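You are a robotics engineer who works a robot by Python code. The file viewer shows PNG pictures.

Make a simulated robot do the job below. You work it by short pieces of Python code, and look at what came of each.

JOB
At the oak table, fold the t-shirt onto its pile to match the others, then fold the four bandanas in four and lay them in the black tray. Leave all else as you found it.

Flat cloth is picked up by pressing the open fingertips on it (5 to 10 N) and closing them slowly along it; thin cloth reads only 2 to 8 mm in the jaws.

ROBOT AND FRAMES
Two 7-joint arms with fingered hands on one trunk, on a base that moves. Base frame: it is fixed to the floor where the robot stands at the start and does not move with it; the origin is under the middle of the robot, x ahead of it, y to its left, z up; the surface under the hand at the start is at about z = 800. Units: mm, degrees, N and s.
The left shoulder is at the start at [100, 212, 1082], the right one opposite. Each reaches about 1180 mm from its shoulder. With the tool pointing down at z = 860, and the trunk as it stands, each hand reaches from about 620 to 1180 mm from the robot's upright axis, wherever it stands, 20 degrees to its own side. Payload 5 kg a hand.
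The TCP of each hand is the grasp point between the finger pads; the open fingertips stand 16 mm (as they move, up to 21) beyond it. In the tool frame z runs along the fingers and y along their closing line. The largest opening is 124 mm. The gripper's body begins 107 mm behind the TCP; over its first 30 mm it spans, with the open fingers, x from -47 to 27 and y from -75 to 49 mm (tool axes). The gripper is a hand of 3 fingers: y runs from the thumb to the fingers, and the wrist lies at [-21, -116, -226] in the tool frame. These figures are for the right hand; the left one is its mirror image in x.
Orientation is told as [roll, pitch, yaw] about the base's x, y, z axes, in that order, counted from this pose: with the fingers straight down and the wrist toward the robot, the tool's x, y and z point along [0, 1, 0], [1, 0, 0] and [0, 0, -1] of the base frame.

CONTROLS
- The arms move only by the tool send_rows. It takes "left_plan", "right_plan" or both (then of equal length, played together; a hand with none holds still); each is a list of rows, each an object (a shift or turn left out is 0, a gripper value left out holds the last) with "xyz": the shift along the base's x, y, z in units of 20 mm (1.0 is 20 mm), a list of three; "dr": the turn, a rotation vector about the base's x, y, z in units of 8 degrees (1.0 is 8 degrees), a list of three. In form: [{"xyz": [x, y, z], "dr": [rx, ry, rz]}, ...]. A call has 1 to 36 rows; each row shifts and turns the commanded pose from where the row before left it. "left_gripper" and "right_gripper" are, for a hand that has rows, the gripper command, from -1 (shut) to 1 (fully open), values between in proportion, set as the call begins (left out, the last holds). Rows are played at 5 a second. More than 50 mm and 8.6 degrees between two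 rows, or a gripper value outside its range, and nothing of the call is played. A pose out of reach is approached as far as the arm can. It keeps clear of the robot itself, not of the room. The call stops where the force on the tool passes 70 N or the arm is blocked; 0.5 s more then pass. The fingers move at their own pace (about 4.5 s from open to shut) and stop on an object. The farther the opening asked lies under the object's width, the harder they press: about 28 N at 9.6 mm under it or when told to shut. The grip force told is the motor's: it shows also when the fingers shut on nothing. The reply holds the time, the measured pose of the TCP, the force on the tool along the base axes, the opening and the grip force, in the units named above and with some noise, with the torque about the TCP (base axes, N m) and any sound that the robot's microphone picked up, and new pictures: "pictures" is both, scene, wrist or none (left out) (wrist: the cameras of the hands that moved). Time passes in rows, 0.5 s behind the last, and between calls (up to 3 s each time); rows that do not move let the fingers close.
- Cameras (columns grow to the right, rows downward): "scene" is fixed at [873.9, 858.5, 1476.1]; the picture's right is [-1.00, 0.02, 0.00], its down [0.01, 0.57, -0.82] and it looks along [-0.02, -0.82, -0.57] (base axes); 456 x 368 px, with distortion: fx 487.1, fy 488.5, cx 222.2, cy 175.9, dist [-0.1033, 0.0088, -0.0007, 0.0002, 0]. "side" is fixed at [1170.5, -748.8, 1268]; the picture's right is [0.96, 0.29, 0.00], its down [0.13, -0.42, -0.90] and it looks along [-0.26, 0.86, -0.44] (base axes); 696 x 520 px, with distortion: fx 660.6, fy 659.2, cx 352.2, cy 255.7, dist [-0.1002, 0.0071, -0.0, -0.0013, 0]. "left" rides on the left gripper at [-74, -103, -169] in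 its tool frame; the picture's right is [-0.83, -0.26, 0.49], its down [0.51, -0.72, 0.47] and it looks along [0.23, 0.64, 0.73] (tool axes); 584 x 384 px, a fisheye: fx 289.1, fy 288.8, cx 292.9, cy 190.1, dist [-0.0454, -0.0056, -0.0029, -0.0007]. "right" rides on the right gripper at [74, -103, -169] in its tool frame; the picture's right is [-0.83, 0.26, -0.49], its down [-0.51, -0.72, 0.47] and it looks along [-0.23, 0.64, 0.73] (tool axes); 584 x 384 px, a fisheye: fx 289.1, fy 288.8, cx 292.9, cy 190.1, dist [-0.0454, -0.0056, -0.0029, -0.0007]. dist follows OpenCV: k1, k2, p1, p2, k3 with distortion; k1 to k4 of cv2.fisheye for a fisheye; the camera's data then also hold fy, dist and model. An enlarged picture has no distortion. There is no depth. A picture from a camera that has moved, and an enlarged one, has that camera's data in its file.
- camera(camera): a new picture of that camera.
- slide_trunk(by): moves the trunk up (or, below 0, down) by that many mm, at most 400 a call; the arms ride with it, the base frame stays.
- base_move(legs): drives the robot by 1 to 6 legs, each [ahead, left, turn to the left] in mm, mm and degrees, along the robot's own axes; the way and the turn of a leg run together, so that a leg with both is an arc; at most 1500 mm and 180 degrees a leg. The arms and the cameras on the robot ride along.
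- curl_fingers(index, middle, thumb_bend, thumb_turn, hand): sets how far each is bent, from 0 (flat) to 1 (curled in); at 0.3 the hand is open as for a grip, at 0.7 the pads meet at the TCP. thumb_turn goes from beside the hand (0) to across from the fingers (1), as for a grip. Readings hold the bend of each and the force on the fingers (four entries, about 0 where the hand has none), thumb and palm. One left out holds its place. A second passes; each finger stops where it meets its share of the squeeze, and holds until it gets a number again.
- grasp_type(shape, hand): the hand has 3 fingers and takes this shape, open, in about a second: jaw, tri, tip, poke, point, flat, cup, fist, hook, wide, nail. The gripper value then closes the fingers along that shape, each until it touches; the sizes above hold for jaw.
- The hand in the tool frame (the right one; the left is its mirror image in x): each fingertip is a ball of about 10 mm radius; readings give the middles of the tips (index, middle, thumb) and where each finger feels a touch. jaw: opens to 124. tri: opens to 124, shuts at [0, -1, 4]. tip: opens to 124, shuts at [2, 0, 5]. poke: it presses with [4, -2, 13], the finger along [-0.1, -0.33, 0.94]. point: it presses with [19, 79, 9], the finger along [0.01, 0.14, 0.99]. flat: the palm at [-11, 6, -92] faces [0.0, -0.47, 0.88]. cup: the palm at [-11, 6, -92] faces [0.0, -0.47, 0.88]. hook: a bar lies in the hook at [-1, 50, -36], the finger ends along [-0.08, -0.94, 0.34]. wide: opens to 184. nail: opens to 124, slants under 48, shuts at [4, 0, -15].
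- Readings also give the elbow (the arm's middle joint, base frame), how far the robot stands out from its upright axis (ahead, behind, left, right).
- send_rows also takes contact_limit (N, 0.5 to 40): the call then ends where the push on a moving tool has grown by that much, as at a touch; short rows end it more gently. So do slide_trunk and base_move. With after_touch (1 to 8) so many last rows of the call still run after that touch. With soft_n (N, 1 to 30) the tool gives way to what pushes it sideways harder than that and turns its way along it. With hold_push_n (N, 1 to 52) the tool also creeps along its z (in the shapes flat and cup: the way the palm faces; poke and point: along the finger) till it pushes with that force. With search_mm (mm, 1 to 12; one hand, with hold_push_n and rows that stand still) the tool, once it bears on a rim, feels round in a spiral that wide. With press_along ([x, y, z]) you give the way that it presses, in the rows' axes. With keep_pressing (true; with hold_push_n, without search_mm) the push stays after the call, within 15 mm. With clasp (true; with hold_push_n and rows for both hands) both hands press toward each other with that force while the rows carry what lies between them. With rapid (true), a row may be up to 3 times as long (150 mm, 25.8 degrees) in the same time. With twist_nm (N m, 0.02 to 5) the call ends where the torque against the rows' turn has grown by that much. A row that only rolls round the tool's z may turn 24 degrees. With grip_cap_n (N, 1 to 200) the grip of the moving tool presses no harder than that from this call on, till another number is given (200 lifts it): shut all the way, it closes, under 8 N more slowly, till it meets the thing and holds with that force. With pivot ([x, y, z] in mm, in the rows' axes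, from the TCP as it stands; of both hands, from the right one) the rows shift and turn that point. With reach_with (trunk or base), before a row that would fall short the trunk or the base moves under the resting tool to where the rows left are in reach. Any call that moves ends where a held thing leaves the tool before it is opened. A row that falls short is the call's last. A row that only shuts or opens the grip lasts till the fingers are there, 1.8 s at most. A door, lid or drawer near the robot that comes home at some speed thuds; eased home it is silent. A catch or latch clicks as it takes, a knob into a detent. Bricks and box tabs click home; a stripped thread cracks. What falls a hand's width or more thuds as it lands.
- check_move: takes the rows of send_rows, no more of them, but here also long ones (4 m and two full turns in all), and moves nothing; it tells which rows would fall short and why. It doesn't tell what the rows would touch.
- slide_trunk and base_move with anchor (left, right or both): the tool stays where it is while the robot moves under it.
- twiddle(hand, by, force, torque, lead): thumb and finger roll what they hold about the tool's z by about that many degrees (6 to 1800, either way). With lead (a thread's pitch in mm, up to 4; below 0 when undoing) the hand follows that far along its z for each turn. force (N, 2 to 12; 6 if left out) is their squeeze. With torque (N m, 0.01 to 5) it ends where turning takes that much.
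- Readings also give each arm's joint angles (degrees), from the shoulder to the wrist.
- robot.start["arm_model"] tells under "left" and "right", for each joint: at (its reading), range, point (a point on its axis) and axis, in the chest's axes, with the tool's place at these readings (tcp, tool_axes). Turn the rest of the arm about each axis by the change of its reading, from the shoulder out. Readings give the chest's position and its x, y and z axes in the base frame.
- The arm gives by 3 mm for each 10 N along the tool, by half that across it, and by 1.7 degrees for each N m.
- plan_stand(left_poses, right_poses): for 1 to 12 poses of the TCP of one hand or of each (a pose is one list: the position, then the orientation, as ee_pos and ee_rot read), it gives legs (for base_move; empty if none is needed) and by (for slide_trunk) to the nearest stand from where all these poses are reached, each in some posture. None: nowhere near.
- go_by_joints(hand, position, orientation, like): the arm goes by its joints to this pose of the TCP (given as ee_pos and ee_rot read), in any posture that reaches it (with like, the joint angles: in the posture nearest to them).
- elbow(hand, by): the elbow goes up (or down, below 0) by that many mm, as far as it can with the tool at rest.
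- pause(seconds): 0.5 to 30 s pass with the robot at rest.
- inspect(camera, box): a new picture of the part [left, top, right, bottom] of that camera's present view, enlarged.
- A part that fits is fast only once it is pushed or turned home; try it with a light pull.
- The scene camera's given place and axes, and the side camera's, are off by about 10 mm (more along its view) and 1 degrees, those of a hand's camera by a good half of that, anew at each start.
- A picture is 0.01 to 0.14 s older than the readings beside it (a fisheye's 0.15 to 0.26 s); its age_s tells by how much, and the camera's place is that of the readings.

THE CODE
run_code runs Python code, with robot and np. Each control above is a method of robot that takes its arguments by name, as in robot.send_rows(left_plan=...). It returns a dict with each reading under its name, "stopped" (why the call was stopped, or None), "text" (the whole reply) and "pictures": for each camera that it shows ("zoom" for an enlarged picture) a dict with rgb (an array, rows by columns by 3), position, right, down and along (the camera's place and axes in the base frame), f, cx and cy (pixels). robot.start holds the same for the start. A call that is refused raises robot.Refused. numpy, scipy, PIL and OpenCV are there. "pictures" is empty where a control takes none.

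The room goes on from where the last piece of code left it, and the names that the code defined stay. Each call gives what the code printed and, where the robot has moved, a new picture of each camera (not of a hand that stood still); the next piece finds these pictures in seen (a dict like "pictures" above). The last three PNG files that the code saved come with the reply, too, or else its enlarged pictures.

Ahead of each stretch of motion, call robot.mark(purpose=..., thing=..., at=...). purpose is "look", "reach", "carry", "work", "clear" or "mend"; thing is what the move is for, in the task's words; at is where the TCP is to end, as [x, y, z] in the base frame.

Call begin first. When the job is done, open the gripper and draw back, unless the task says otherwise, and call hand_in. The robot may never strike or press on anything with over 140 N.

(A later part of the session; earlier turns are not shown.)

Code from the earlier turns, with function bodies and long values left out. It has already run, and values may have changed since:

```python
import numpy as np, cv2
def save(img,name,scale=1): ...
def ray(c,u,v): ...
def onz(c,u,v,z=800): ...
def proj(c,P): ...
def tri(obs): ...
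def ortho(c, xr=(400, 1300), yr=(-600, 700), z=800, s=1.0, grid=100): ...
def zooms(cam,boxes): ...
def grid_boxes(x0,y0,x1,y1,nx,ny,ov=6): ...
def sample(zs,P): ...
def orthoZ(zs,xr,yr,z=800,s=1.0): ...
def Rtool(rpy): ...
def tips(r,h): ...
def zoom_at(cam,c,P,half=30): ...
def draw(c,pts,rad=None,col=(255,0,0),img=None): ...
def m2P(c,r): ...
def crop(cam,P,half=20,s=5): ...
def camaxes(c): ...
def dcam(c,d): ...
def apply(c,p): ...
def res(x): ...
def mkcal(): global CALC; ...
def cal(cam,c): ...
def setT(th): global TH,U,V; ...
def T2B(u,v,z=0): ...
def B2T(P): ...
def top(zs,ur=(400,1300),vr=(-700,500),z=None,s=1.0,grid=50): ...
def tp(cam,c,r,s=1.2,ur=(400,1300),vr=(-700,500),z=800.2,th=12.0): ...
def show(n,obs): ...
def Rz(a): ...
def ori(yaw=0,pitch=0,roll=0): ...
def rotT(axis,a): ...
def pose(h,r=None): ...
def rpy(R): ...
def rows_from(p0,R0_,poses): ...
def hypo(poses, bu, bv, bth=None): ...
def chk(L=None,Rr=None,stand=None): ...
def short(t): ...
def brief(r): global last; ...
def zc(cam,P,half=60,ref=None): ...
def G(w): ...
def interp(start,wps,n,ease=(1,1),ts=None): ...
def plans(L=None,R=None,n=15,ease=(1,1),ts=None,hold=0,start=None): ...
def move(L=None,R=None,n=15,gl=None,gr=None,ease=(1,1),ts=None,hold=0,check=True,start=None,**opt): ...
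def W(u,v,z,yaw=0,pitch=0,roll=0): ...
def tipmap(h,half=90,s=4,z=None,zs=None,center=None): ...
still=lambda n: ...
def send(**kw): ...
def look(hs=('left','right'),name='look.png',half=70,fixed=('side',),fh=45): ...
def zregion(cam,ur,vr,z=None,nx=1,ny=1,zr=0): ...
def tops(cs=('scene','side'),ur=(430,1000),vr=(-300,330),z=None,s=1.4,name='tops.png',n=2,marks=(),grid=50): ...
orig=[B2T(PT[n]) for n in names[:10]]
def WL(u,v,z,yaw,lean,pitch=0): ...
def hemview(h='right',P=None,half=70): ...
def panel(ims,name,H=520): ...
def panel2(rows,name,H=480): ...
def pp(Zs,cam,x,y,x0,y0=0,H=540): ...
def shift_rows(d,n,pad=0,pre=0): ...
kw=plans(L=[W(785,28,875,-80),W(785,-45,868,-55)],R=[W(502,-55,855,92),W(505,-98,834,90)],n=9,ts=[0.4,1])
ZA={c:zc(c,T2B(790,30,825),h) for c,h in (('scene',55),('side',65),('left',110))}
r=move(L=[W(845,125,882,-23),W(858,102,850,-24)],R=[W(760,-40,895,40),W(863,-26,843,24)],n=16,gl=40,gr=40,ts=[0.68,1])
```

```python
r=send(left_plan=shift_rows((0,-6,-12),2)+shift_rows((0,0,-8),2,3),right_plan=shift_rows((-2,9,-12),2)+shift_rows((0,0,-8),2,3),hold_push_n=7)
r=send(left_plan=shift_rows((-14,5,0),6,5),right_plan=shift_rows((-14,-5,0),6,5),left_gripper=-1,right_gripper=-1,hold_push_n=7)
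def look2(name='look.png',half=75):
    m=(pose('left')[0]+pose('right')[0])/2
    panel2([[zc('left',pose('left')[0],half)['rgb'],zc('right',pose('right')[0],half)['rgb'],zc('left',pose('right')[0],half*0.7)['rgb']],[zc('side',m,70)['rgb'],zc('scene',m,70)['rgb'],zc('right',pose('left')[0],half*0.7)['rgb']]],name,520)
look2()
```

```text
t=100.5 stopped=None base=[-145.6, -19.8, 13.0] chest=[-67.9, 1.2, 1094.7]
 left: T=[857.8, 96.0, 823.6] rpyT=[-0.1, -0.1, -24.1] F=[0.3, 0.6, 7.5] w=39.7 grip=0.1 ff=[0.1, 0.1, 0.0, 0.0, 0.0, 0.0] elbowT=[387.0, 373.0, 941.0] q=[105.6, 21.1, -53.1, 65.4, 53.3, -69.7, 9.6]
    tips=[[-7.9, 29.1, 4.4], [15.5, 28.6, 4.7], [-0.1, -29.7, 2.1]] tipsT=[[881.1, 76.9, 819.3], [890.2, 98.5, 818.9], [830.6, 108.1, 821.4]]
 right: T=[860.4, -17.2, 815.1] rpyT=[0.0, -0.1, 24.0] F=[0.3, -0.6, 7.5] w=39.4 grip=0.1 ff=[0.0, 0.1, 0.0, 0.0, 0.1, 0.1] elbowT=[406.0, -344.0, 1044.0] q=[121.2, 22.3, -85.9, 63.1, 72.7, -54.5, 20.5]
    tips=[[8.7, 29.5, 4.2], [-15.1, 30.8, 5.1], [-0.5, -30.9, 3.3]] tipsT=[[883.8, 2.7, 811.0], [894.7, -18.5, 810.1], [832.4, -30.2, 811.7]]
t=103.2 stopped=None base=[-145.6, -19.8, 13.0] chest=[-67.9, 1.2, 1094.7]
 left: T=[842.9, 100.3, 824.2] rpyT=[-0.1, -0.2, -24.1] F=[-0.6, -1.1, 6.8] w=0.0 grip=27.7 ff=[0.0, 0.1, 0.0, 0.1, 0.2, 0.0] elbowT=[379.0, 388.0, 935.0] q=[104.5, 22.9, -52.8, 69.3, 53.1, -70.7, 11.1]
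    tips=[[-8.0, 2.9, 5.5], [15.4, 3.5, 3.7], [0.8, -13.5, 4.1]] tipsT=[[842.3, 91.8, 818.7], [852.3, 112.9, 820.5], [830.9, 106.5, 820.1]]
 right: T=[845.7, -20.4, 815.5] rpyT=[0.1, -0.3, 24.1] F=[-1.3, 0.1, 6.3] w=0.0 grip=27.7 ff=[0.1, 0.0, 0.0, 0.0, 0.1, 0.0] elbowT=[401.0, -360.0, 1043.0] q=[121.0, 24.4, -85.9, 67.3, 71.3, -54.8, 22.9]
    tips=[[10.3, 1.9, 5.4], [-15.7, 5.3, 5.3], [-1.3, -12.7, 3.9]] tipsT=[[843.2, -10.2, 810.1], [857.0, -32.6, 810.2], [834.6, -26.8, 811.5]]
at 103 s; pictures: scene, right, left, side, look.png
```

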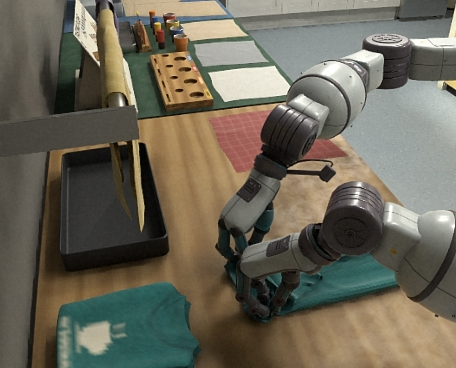

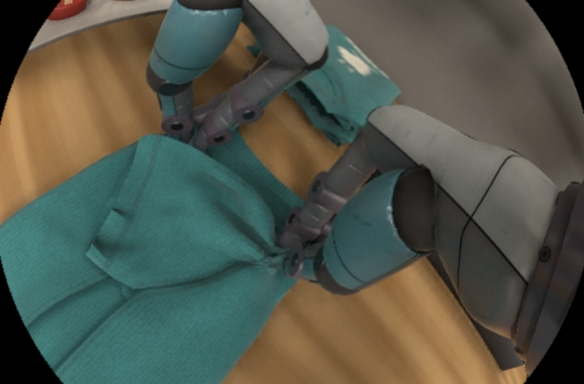

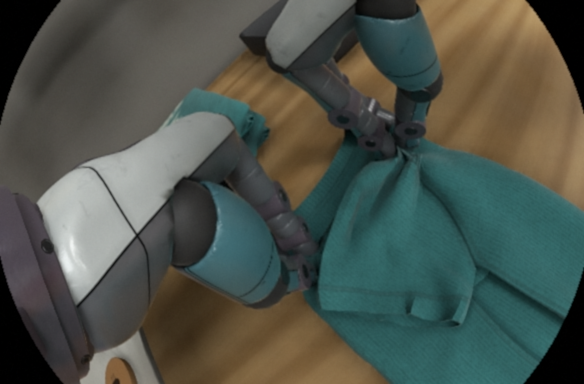

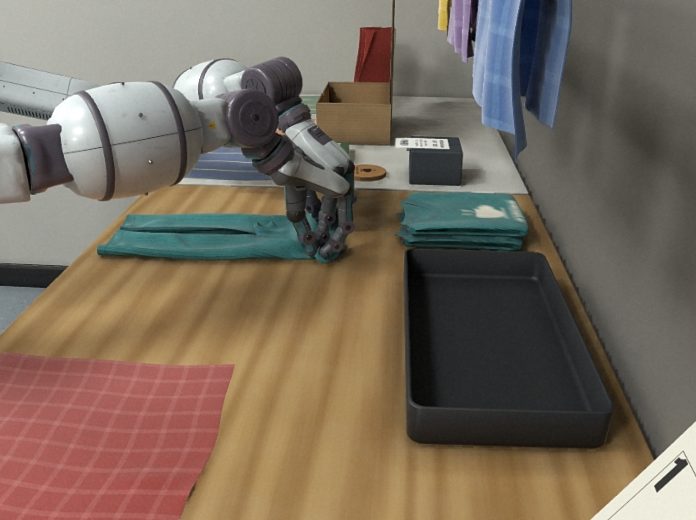

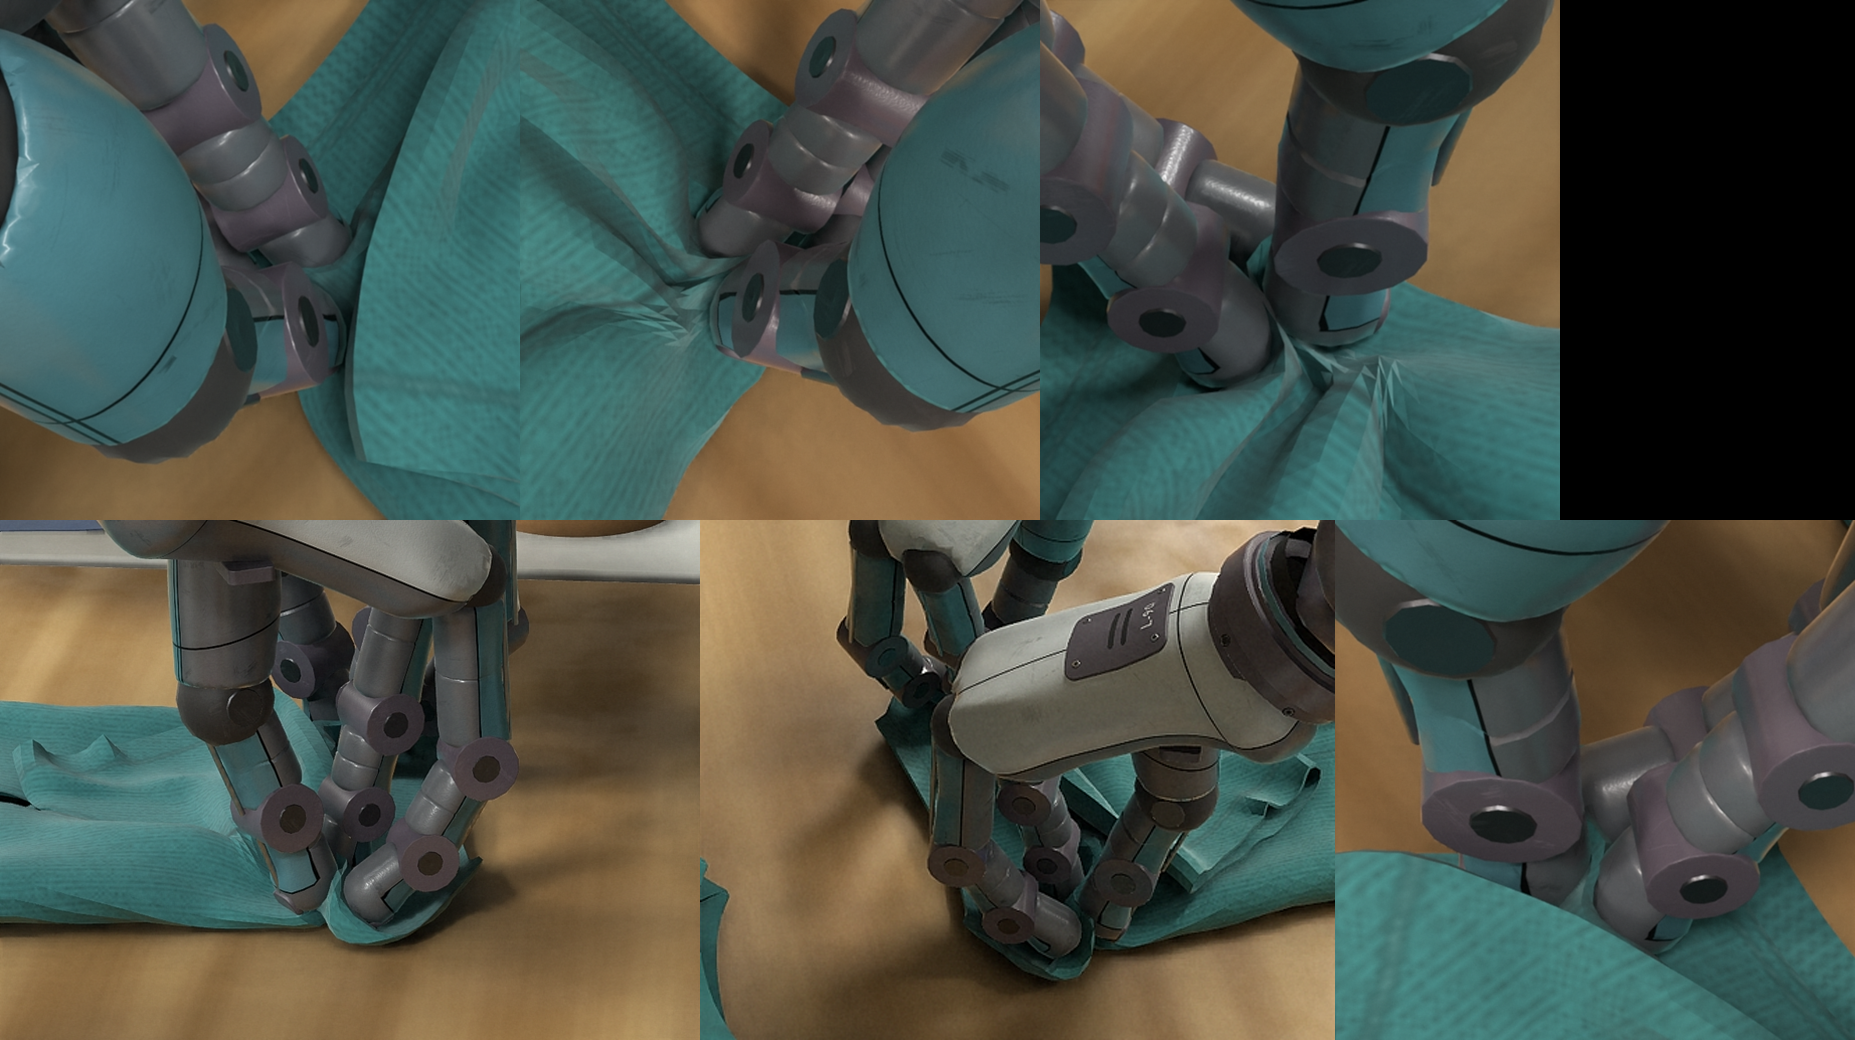

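```python
def WP(u,v,z,yaw,pitch): return (T2B(u,v,z),rotT((0,1,0),-pitch)@ori(yaw))
robot.mark(purpose='work',thing='t-shirt',at=[float(a) for a in T2B(575,-30,875)])
L=[WP(828,100,858,-24,10),WP(775,98,898,-24,30),WP(700,96,918,-24,50)]
Rr=[WP(831,-21,851,24,10),WP(778,-23,891,24,30),WP(703,-25,912,24,50)]
print(short(chk(L+[WP(630,94,903,-24,62),WP(575,92,880,-24,70)],Rr+[WP(633,-27,897,24,62),WP(578,-29,874,24,70)])))
r=move(L=L,R=Rr,n=13,ease=(1,0))
if r:
    m=(pose('left')[0]+pose('right')[0])/2
    panel([zc('side',T2B(680,30,860),150)['rgb'],zc('scene',T2B(700,30,860),120)['rgb']],'p.png',640)
```

```text
every row is in reach
>> ["left joints allow a turn about the tool's z of: [270.0, -70.0]", "right joints allow a turn about the tool's z of: [100.0, -80.0]"]
t=106.6 stopped=None base=[-145.6, -19.7, 13.0] chest=[-65.9, 1.6, 1094.5]
 left: T=[701.4, 97.0, 913.5] rpyT=[25.9, -43.9, -34.8] F=[-1.0, -0.5, -0.3] w=0.0 grip=27.9 ff=[0.1, 0.1, 0.1, 0.0, 0.1, 0.1] elbowT=[244.0, 513.0, 830.0] q=[81.9, 39.7, -48.3, 119.4, -0.2, -54.6, 38.4]
    tips=[[-8.2, 3.6, 4.9], [15.4, 3.5, 3.7], [0.8, -13.5, 4.1]] tipsT=[[705.0, 88.0, 910.2], [710.3, 109.6, 918.4], [696.7, 103.3, 901.7]]
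 right: T=[703.9, -25.8, 907.0] rpyT=[-25.7, -44.0, 34.6] F=[0.1, 0.4, 0.2] w=0.0 grip=27.5 ff=[0.0, 0.0, 0.0, 0.0, 0.0, 0.0] elbowT=[304.0, -504.0, 979.0] q=[109.3, 44.2, -83.2, 117.8, -5.8, -58.8, 67.0]
    tips=[[10.0, 3.2, 4.9], [-17.8, 3.1, 5.8], [-1.7, -12.6, 3.7]] tipsT=[[706.9, -15.4, 902.9], [714.9, -40.8, 910.9], [699.7, -32.5, 896.4]]
at 107 s; pictures: scene, right, left, side, p.png
```

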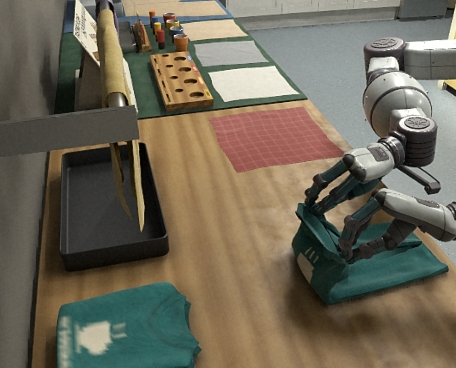

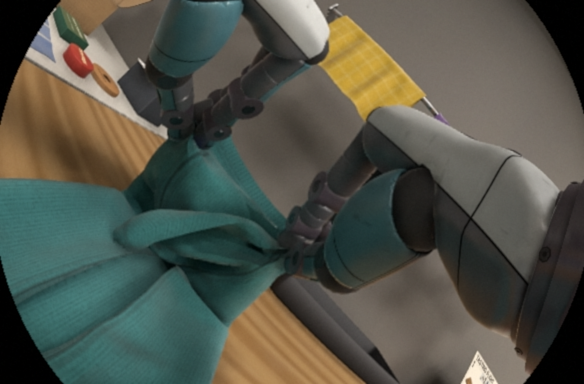

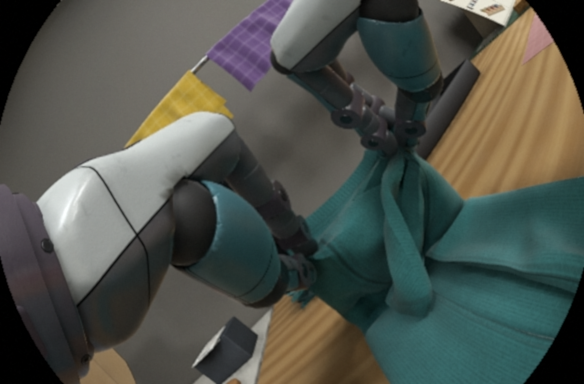

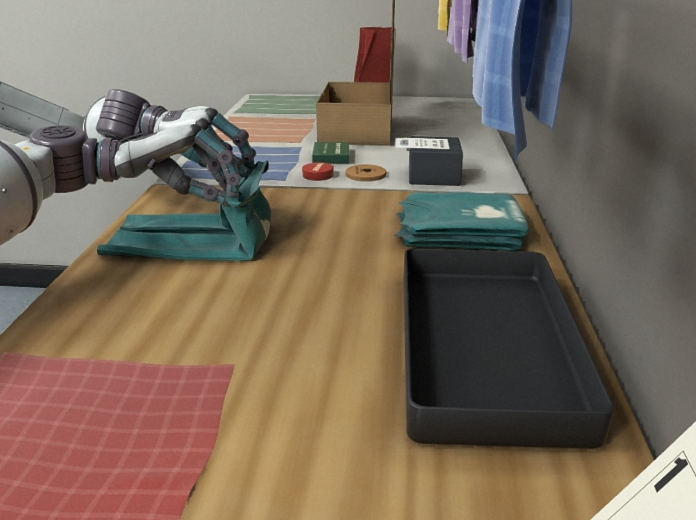

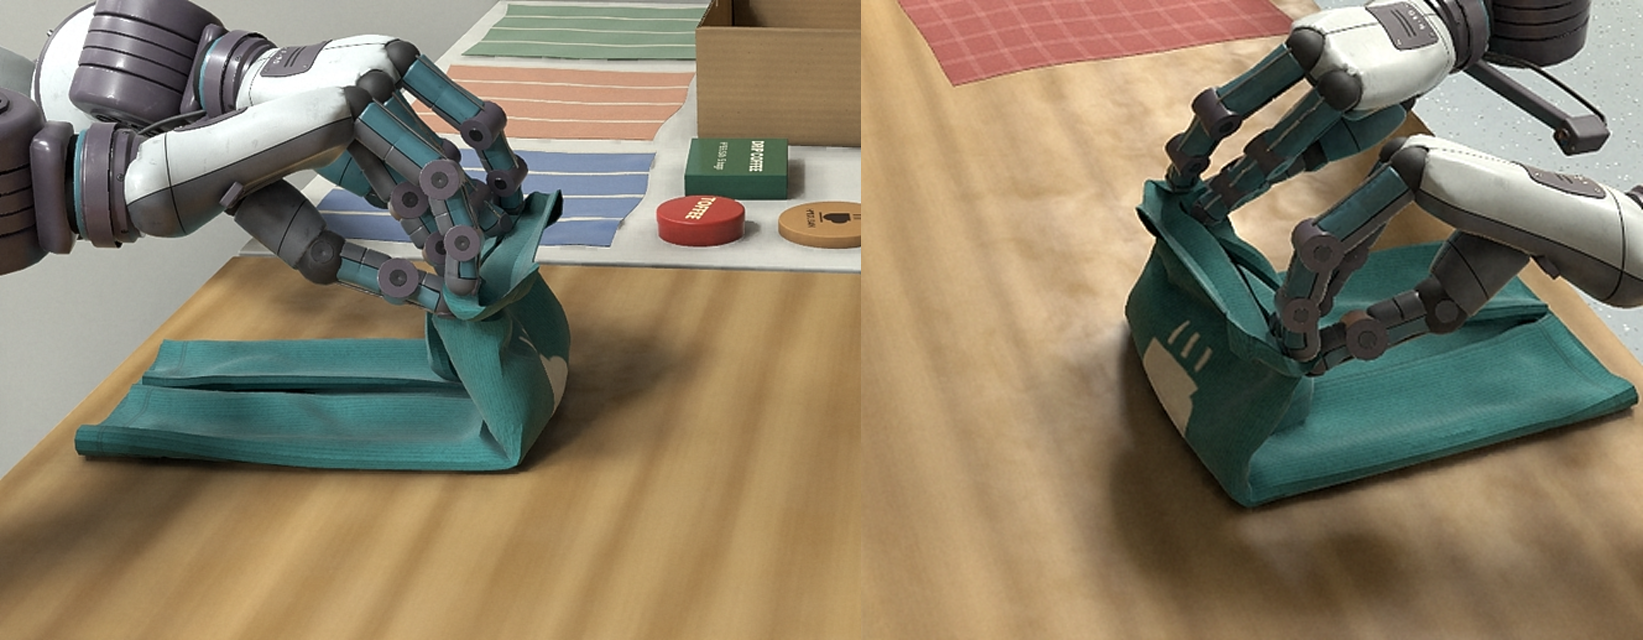

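```python
a=zc('right',T2B(660,40,845),120); b=zc('left',T2B(660,40,845),120)
panel([a['rgb'],b['rgb']],'p.png',700)
cl=cal('left',seen['left']); cr=cal('right',seen['right'])
show('sleeve low',[(cr,118,236),(cl,412,314)])
show('sleeve mid',[(cr,200,210),(cl,385,215)])
```

```text
sleeve low [705.2  76.5 793.9] [5.5 5.5]
sleeve mid [675.1  37.7 878.1] [5.5 5.5]
at 107 s; pictures: p.png
```

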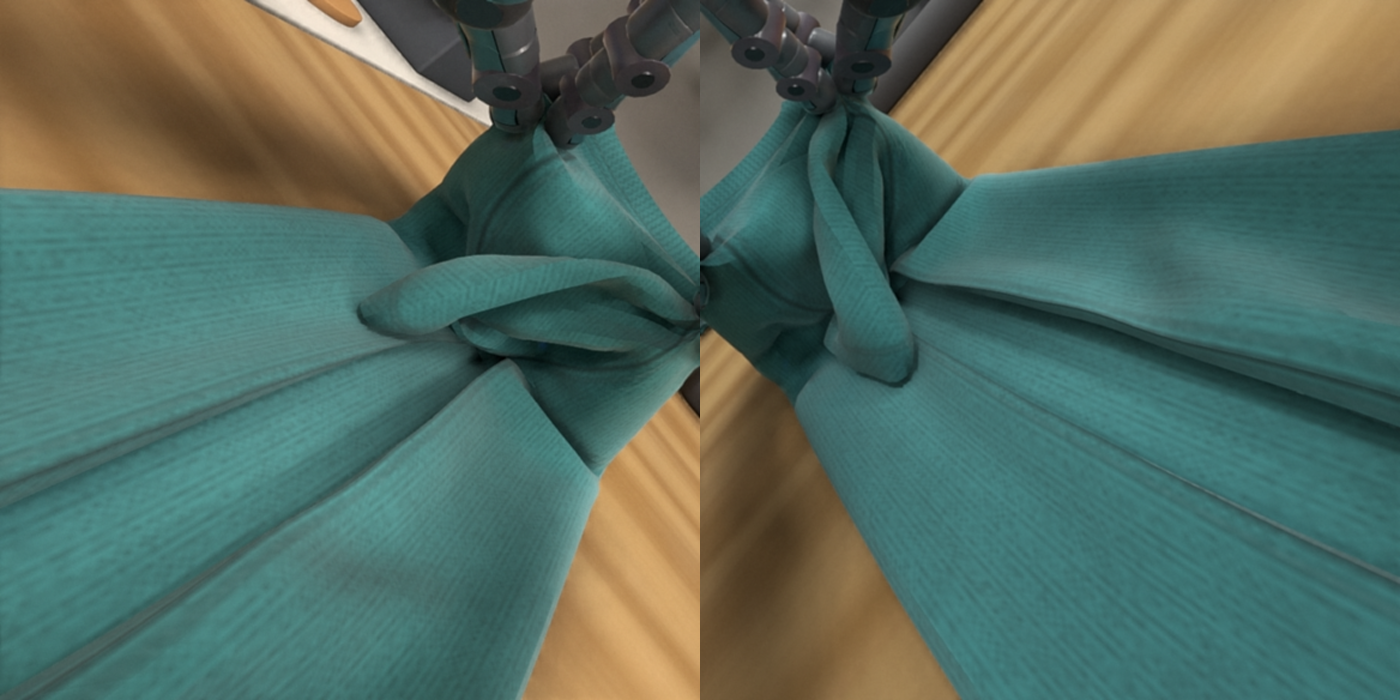

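```python
r=move(L=[WP(635,95,902,-24,62),WP(583,93,879,-24,70)],R=[WP(638,-28,896,24,62),WP(586,-30,873,24,70)],n=10,ease=(0,1))
if r:
    tops(cs=('scene','side'),ur=(420,820),vr=(-150,220),s=2.2,z=812,n=1)
    panel([zc('side',T2B(600,30,840),110)['rgb'],zc('scene',T2B(600,30,840),90)['rgb']],'p.png',640)
```

```text
>> ["left joints allow a turn about the tool's z of: [270.0, -110.0]", "right joints allow a turn about the tool's z of: [200.0, -120.0]"]
t=109.0 stopped=None base=[-145.6, -19.8, 13.0] chest=[-66.4, 1.3, 1094.3]
 left: T=[582.6, 93.1, 879.5] rpyT=[47.9, -59.5, -52.3] F=[-1.0, -0.6, 0.2] w=0.0 grip=28.4 ff=[0.0, 0.0, 0.0, 0.0, 0.0, 0.0] elbowT=[109.0, 516.0, 732.0] q=[56.5, 39.9, -43.1, 131.0, -43.4, -44.3, 52.1]
    tips=[[-8.2, 3.6, 4.9], [15.4, 3.5, 3.7], [1.3, -12.9, 4.0]] tipsT=[[587.2, 84.1, 877.8], [589.3, 105.8, 887.1], [582.5, 99.4, 867.5]]
 right: T=[586.2, -30.8, 873.0] rpyT=[-48.5, -59.4, 52.8] F=[0.0, 0.5, 0.3] w=0.0 grip=28.2 ff=[0.0, 0.1, 0.0, 0.0, 0.1, 0.0] elbowT=[245.0, -528.0, 897.0] q=[93.8, 48.1, -87.1, 129.3, -47.1, -68.3, 75.8]
    tips=[[10.0, 3.2, 4.9], [-17.8, 3.1, 5.8], [-1.7, -12.6, 3.7]] tipsT=[[590.4, -20.4, 870.3], [595.1, -45.9, 880.5], [586.0, -37.5, 861.6]]
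at 109 s; pictures: scene, right, left, side, tops.png, p.png
```

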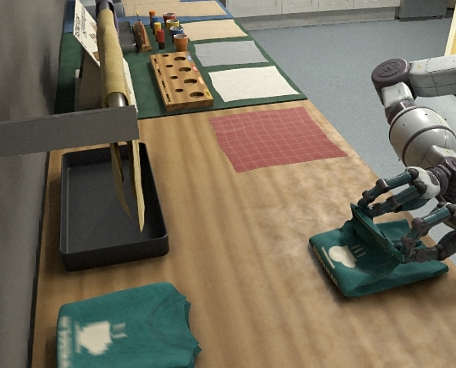

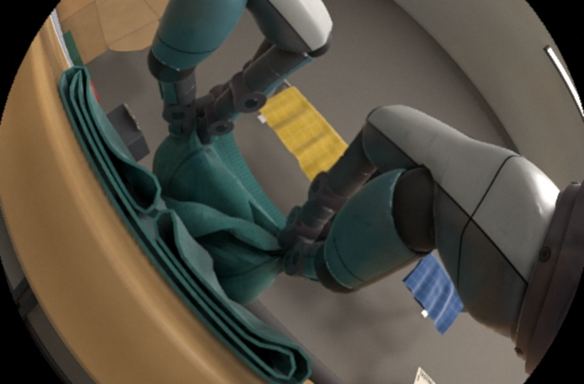

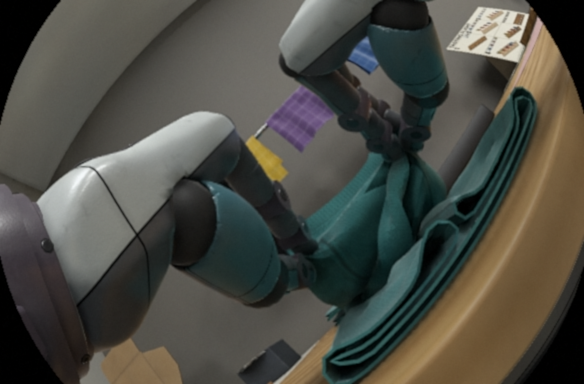

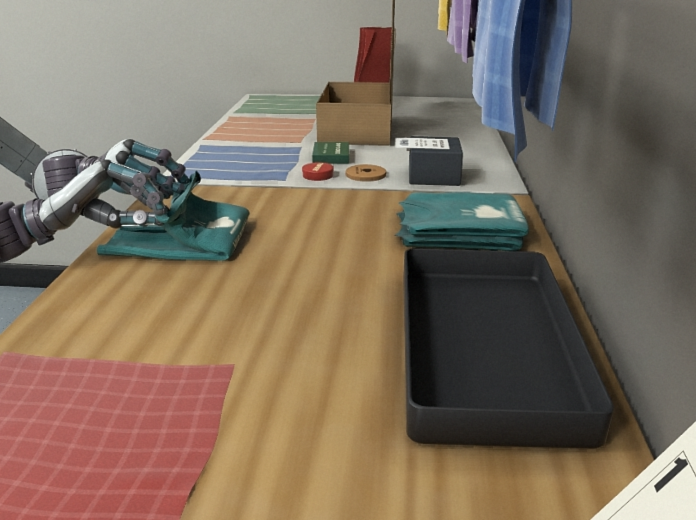

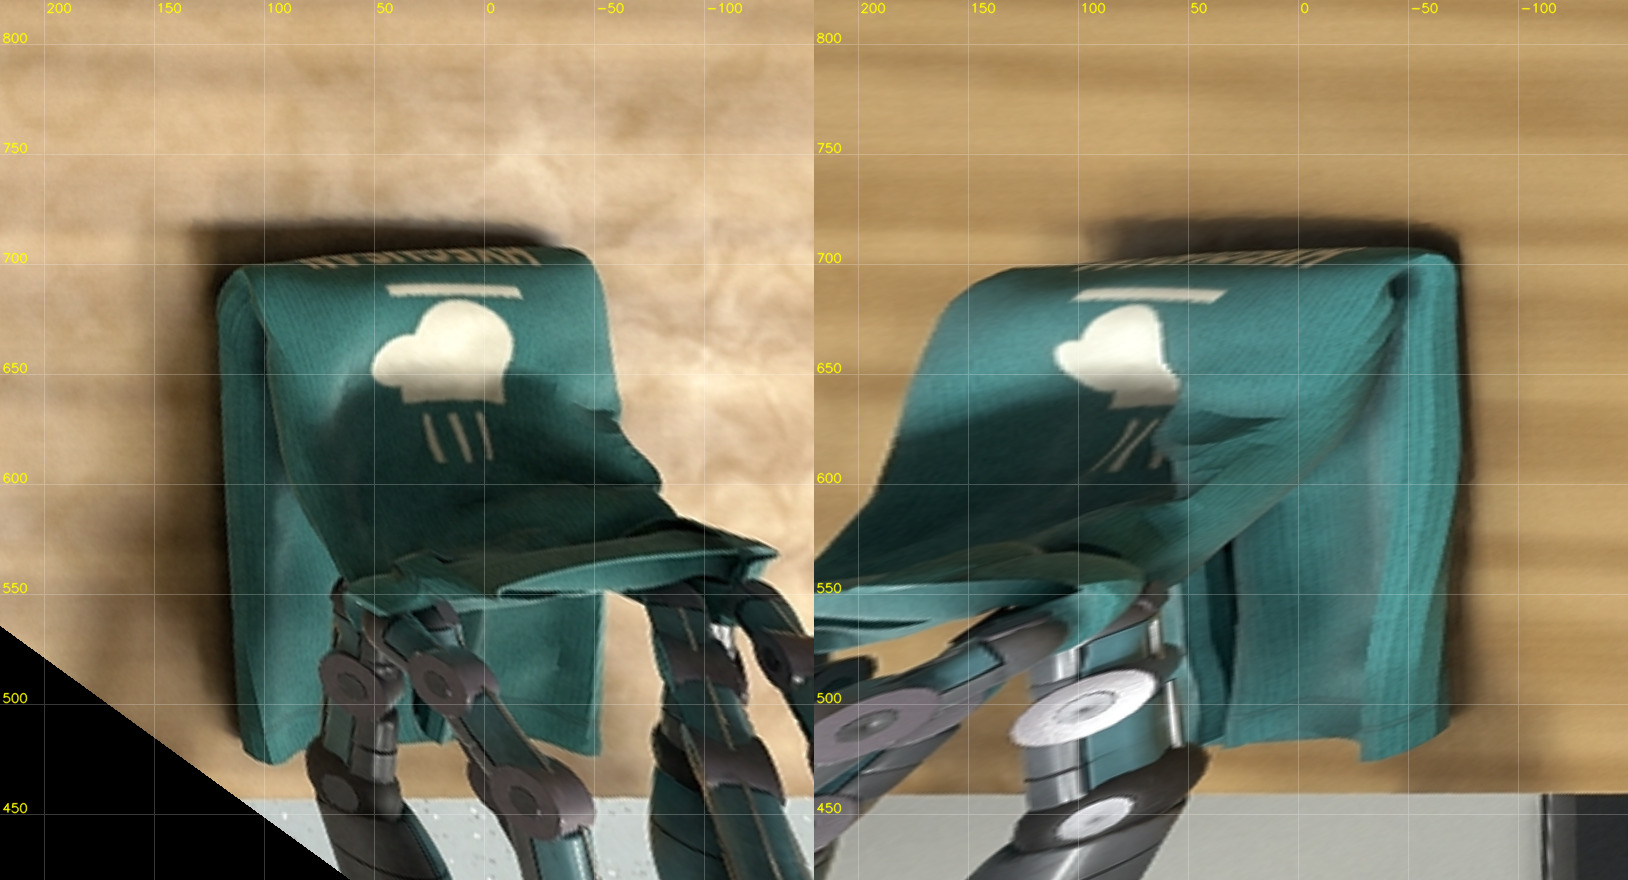

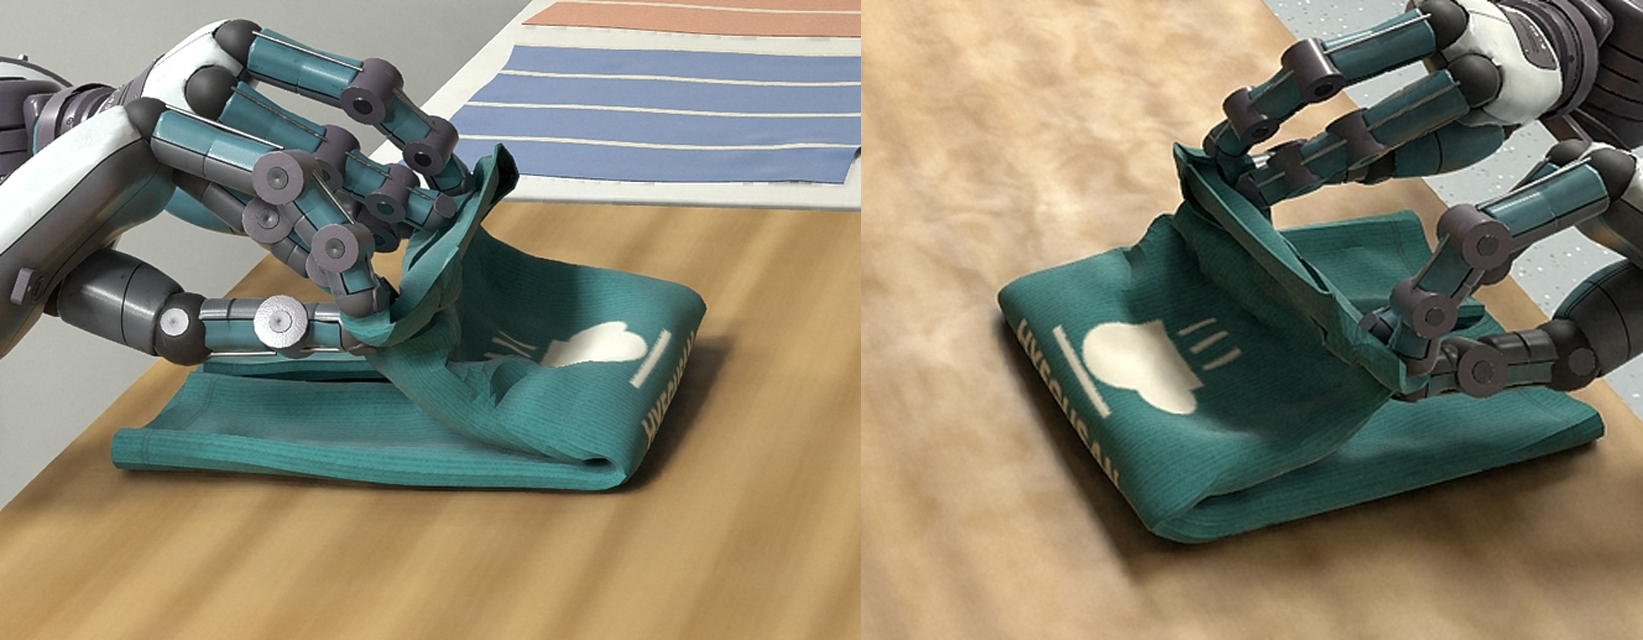

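```python
r=move(L=[WP(542,92,871,-24,70)],R=[WP(544,-31,865,24,70)],n=6)
if r:
    tops(cs=('scene','side'),ur=(420,820),vr=(-150,220),s=2.2,z=812,n=1)
    panel([zc('side',T2B(580,30,840),110)['rgb'],zc('scene',T2B(580,30,840),90)['rgb']],'p.png',640)
```

```text
>> ["left joints allow a turn about the tool's z of: [270.0, -90.0]", "right joints allow a turn about the tool's z of: [90.0, -250.0]"]
t=110.5 stopped=None base=[-145.6, -19.8, 13.0] chest=[-66.4, 1.5, 1094.8]
 left: T=[542.4, 92.4, 870.9] rpyT=[48.4, -59.1, -52.3] F=[-1.3, -0.8, 0.0] w=0.0 grip=27.4 ff=[0.0, 0.0, 0.0, 0.0, 0.0, 0.0] elbowT=[83.0, 524.0, 728.0] q=[52.7, 41.1, -44.2, 135.1, -47.0, -46.9, 52.1]
    tips=[[-8.2, 3.6, 4.9], [15.4, 3.5, 3.7], [1.3, -12.9, 4.0]] tipsT=[[547.1, 83.5, 869.2], [549.1, 105.1, 878.6], [542.3, 98.9, 859.0]]
 right: T=[544.3, -30.1, 864.6] rpyT=[-48.4, -59.3, 52.2] F=[0.0, 0.5, 0.4] w=0.0 grip=28.4 ff=[0.1, 0.0, 0.0, 0.1, 0.0, 0.0] elbowT=[234.0, -532.0, 889.0] q=[91.8, 48.7, -89.4, 133.6, -49.8, -72.5, 74.2]
    tips=[[10.0, 3.2, 4.9], [-17.8, 3.1, 5.8], [-1.7, -12.6, 3.7]] tipsT=[[548.6, -19.7, 861.9], [553.1, -45.2, 872.1], [544.1, -36.7, 853.2]]
at 111 s; pictures: scene, right, left, side, tops.png, p.png
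```

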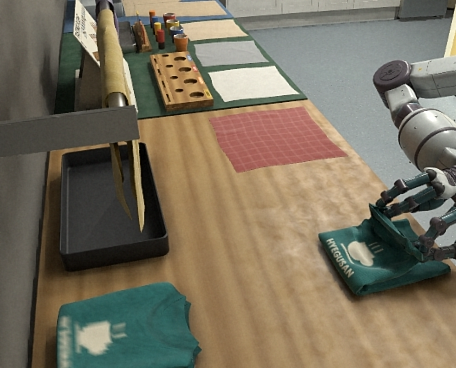

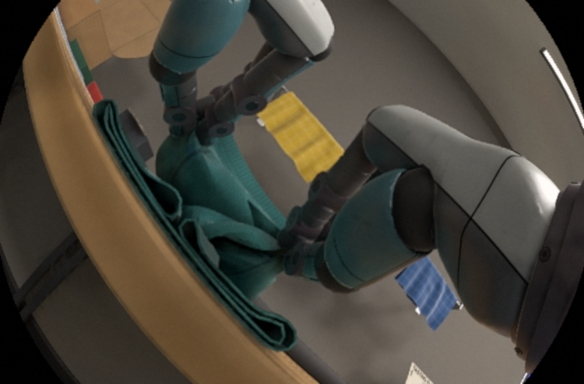

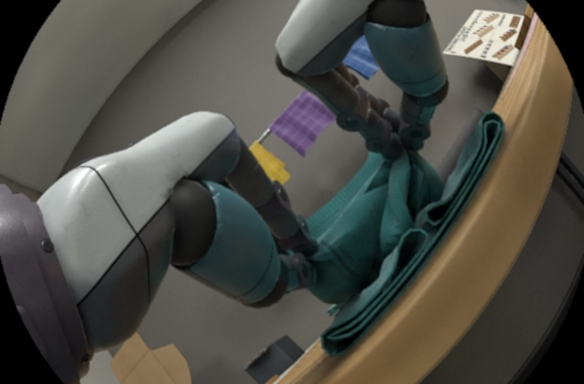

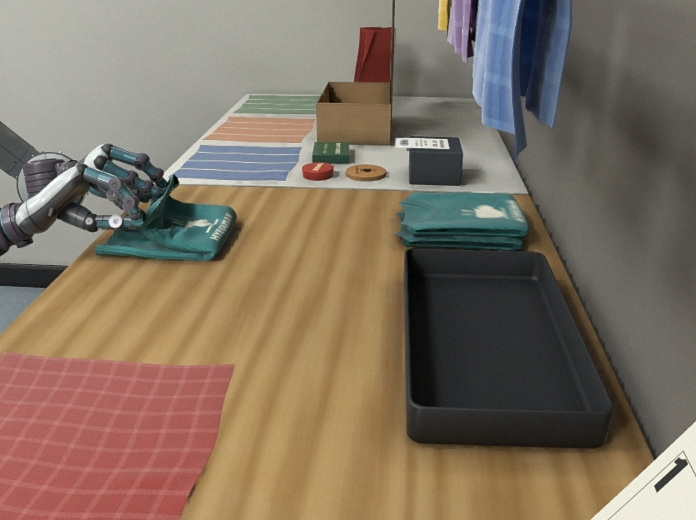

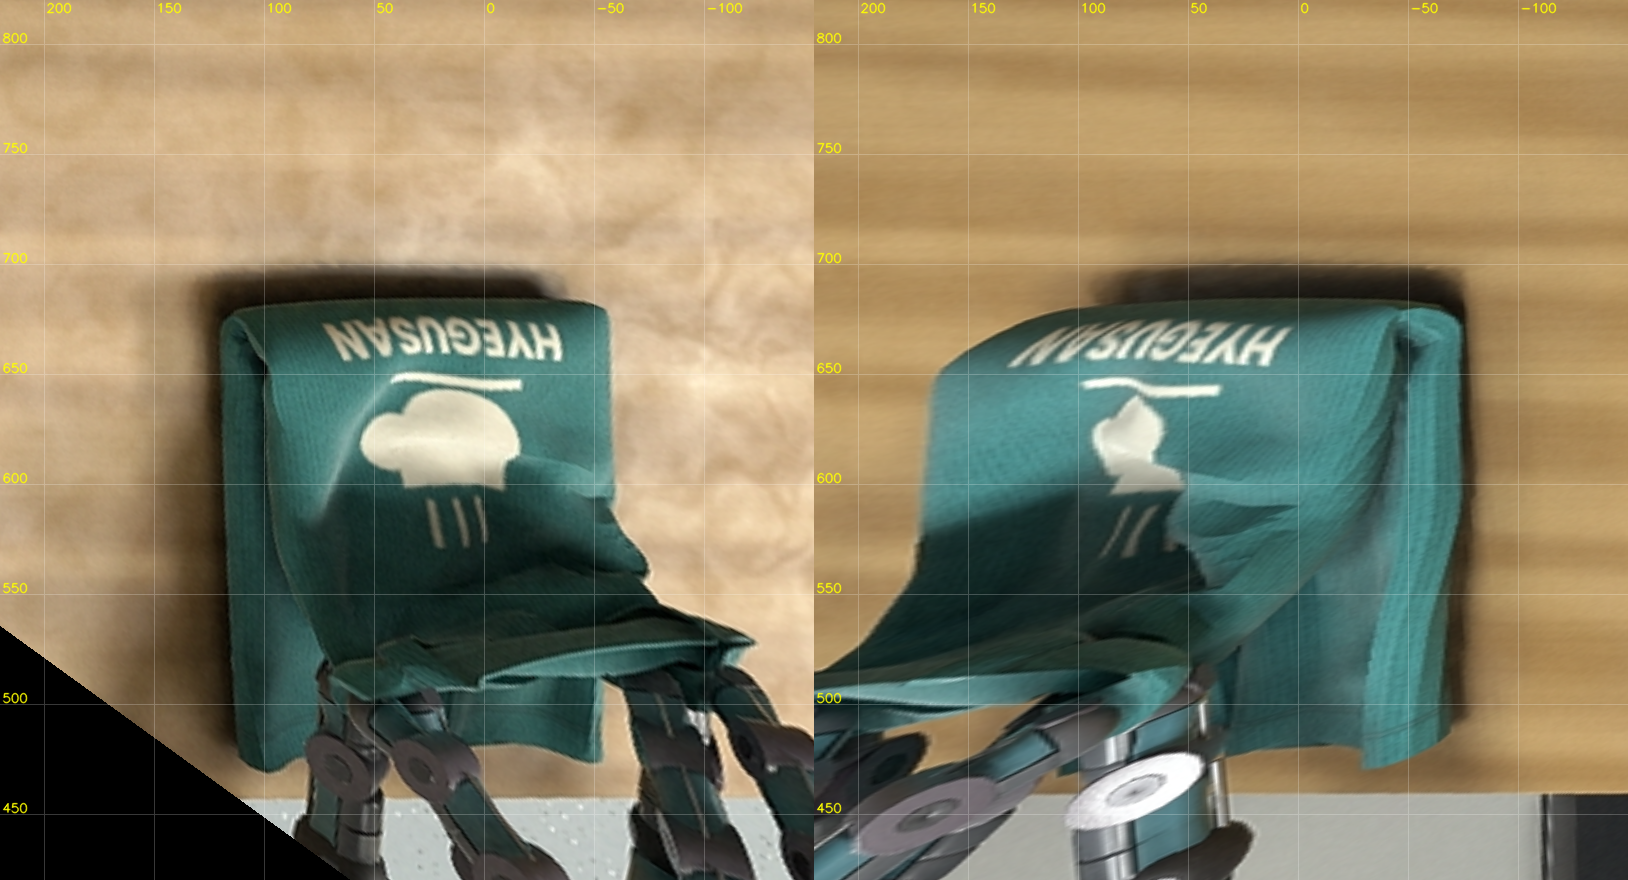

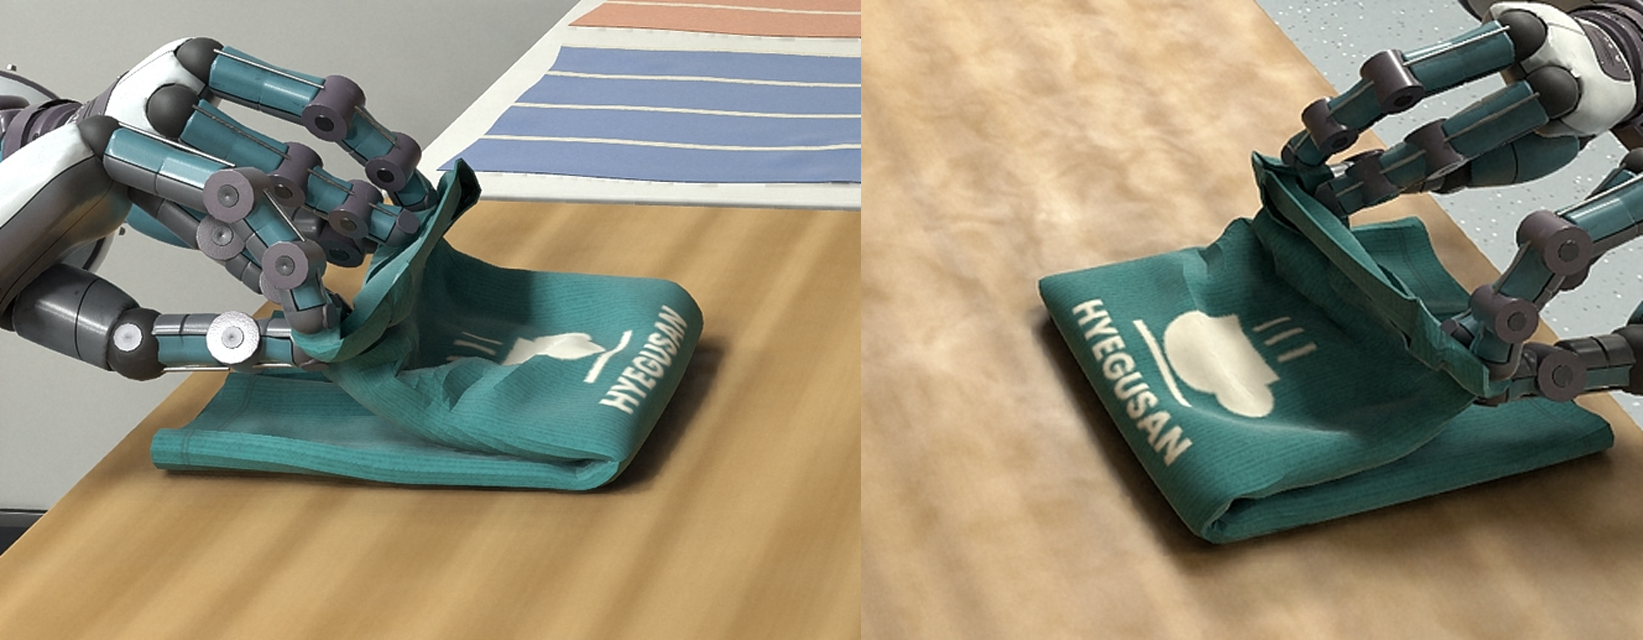

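```python
robot.mark(purpose='clear',thing='t-shirt',at=[float(a) for a in T2B(560,-25,925)])
kw=plans(L=[WP(508,92,873,-24,68),WP(505,92,915,-24,42),WP(560,90,930,-24,8)],R=[WP(510,-31,867,24,68),WP(507,-31,909,24,42),WP(562,-29,924,24,8)],n=15,ts=[0.25,0.6,1])
kw['left_plan']=still(3)+kw['left_plan']; kw['right_plan']=still(3)+kw['right_plan']
t=robot.check_move(**kw)['text']; print(short(t))
if 'every row' in t:
    r=send(**kw,left_gripper=G(22),right_gripper=G(22))
    tops(cs=('scene','side','left','right'),ur=(420,760),vr=(-130,200),s=2,z=825,n=1)
    panel([zc('side',T2B(580,30,830),110)['rgb'],zc('scene',T2B(580,30,830),90)['rgb']],'p.png',640)
```

```text
left hand would fall short: row 10, 11, 12 (row 10: joint 4 at its end (1 is at the shoulder); short by 11.0 mm and 5.0 degrees; another posture of the arm reaches the last pose; with reach_with the robot looks for a place from which the rows are in reach) | right hand would fall short: row 11 (row 11: joint 4 at its end (1 is at the shoulder); short by 11.0 mm and 6.0 degrees; another posture of the arm reaches the last pose; with reach_with the robot looks for a place from which the rows are in reach)
at 111 s; pictures: scene, side
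```

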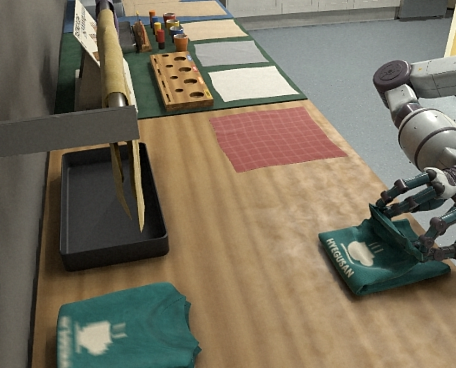

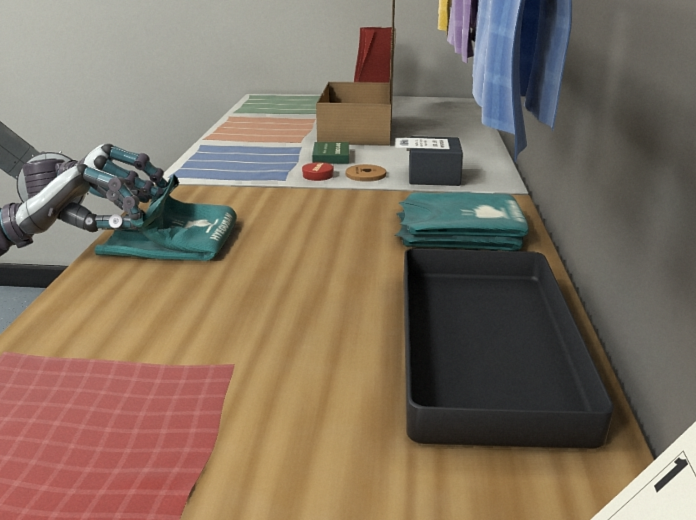

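```python
L=[WP(516,97,873,-24,70),WP(535,112,918,-27,52),WP(580,95,925,-26,10)]
Rr=[WP(518,-36,867,24,70),WP(537,-51,912,27,52),WP(582,-34,919,26,10)]
print(short(chk(L+[W(595,85,865,-26),W(455,80,850,-30)],Rr+[W(595,-25,860,26),W(455,-30,845,30)])))
kw=plans(L=L,R=Rr,n=15,ts=[0.25,0.6,1])
kw['left_plan']=still(3)+kw['left_plan']; kw['right_plan']=still(3)+kw['right_plan']
t=robot.check_move(**kw)['text']; print(short(t))
if 'every row' in t:
    r=send(**kw,left_gripper=G(22),right_gripper=G(22))
    tops(cs=('scene','side','left','right'),ur=(420,760),vr=(-130,200),s=2,z=825,n=1)
    panel([zc('side',T2B(580,30,830),110)['rgb'],zc('scene',T2B(580,30,830),90)['rgb']],'p.png',640)
```

```text
every row is in reach
Traceback (most recent call last):
  File "code49", line 5, in <module>
    kw=plans(L=L,R=Rr,n=15,ts=[0.25,0.6,1])
  File "code16", line 25, in plans
    assert mx<=50 and mr<=8.6,(h,mx,mr)
           ^^^^^^^^^^^^^^^^^^
AssertionError: ('left', np.float64(17.815299755820842), np.float64(8.96242459839938))
at 111 s; pictures: scene, side
```

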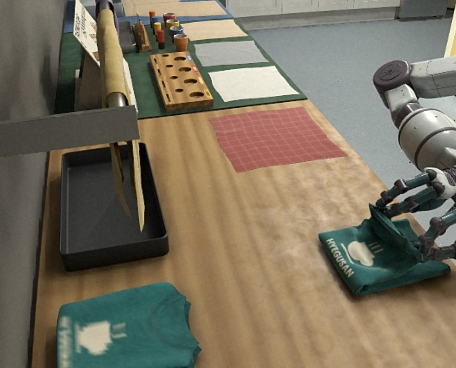

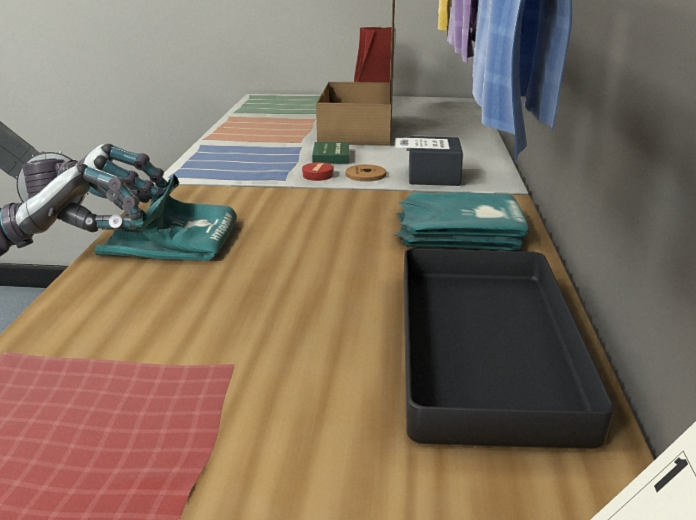

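```python
kw=plans(L=L,R=Rr,n=17,ts=[0.22,0.53,1])
kw['left_plan']=still(3)+kw['left_plan']; kw['right_plan']=still(3)+kw['right_plan']
t=robot.check_move(**kw)['text']; print(short(t))
if 'every row' in t:
    r=send(**kw,left_gripper=G(22),right_gripper=G(22))
    tops(cs=('scene','side','left','right'),ur=(420,760),vr=(-130,200),s=2,z=825,n=1)
    panel([zc('side',T2B(580,30,830),110)['rgb'],zc('scene',T2B(580,30,830),90)['rgb']],'p.png',640)
```

```text
every row is in reach
t=115.5 stopped=None base=[-145.6, -19.8, 13.0] chest=[-66.0, 1.4, 1094.0]
 left: T=[579.7, 94.0, 924.7] rpyT=[4.2, -9.0, -26.5] F=[-0.6, -0.2, 0.3] w=23.2 grip=0.1 ff=[0.0, 0.1, 0.1, 0.0, 0.0, 0.0] elbowT=[294.0, 500.0, 884.0] q=[92.3, 37.4, -41.7, 123.2, 46.0, -90.4, 32.5]
    tips=[[-7.9, 21.1, 5.6], [15.1, 21.6, 4.9], [-0.7, -21.9, 3.9]] tipsT=[[595.9, 77.6, 921.9], [606.2, 98.1, 924.3], [560.7, 103.1, 917.4]]
 right: T=[581.9, -34.7, 919.3] rpyT=[-4.0, -8.9, 26.6] F=[0.0, -0.4, 0.2] w=21.7 grip=0.0 ff=[0.0, 0.1, 0.0, 0.0, 0.0, 0.0] elbowT=[305.0, -518.0, 1051.0] q=[119.9, 46.4, -76.7, 122.2, 53.6, -71.9, 50.5]
    tips=[[8.2, 20.2, 4.9], [-15.1, 20.2, 5.6], [0.8, -22.1, 3.8]] tipsT=[[597.0, -18.4, 917.0], [607.3, -39.3, 917.9], [562.7, -43.7, 912.1]]
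at 116 s; pictures: scene, right, left, side, tops.png, p.png
```

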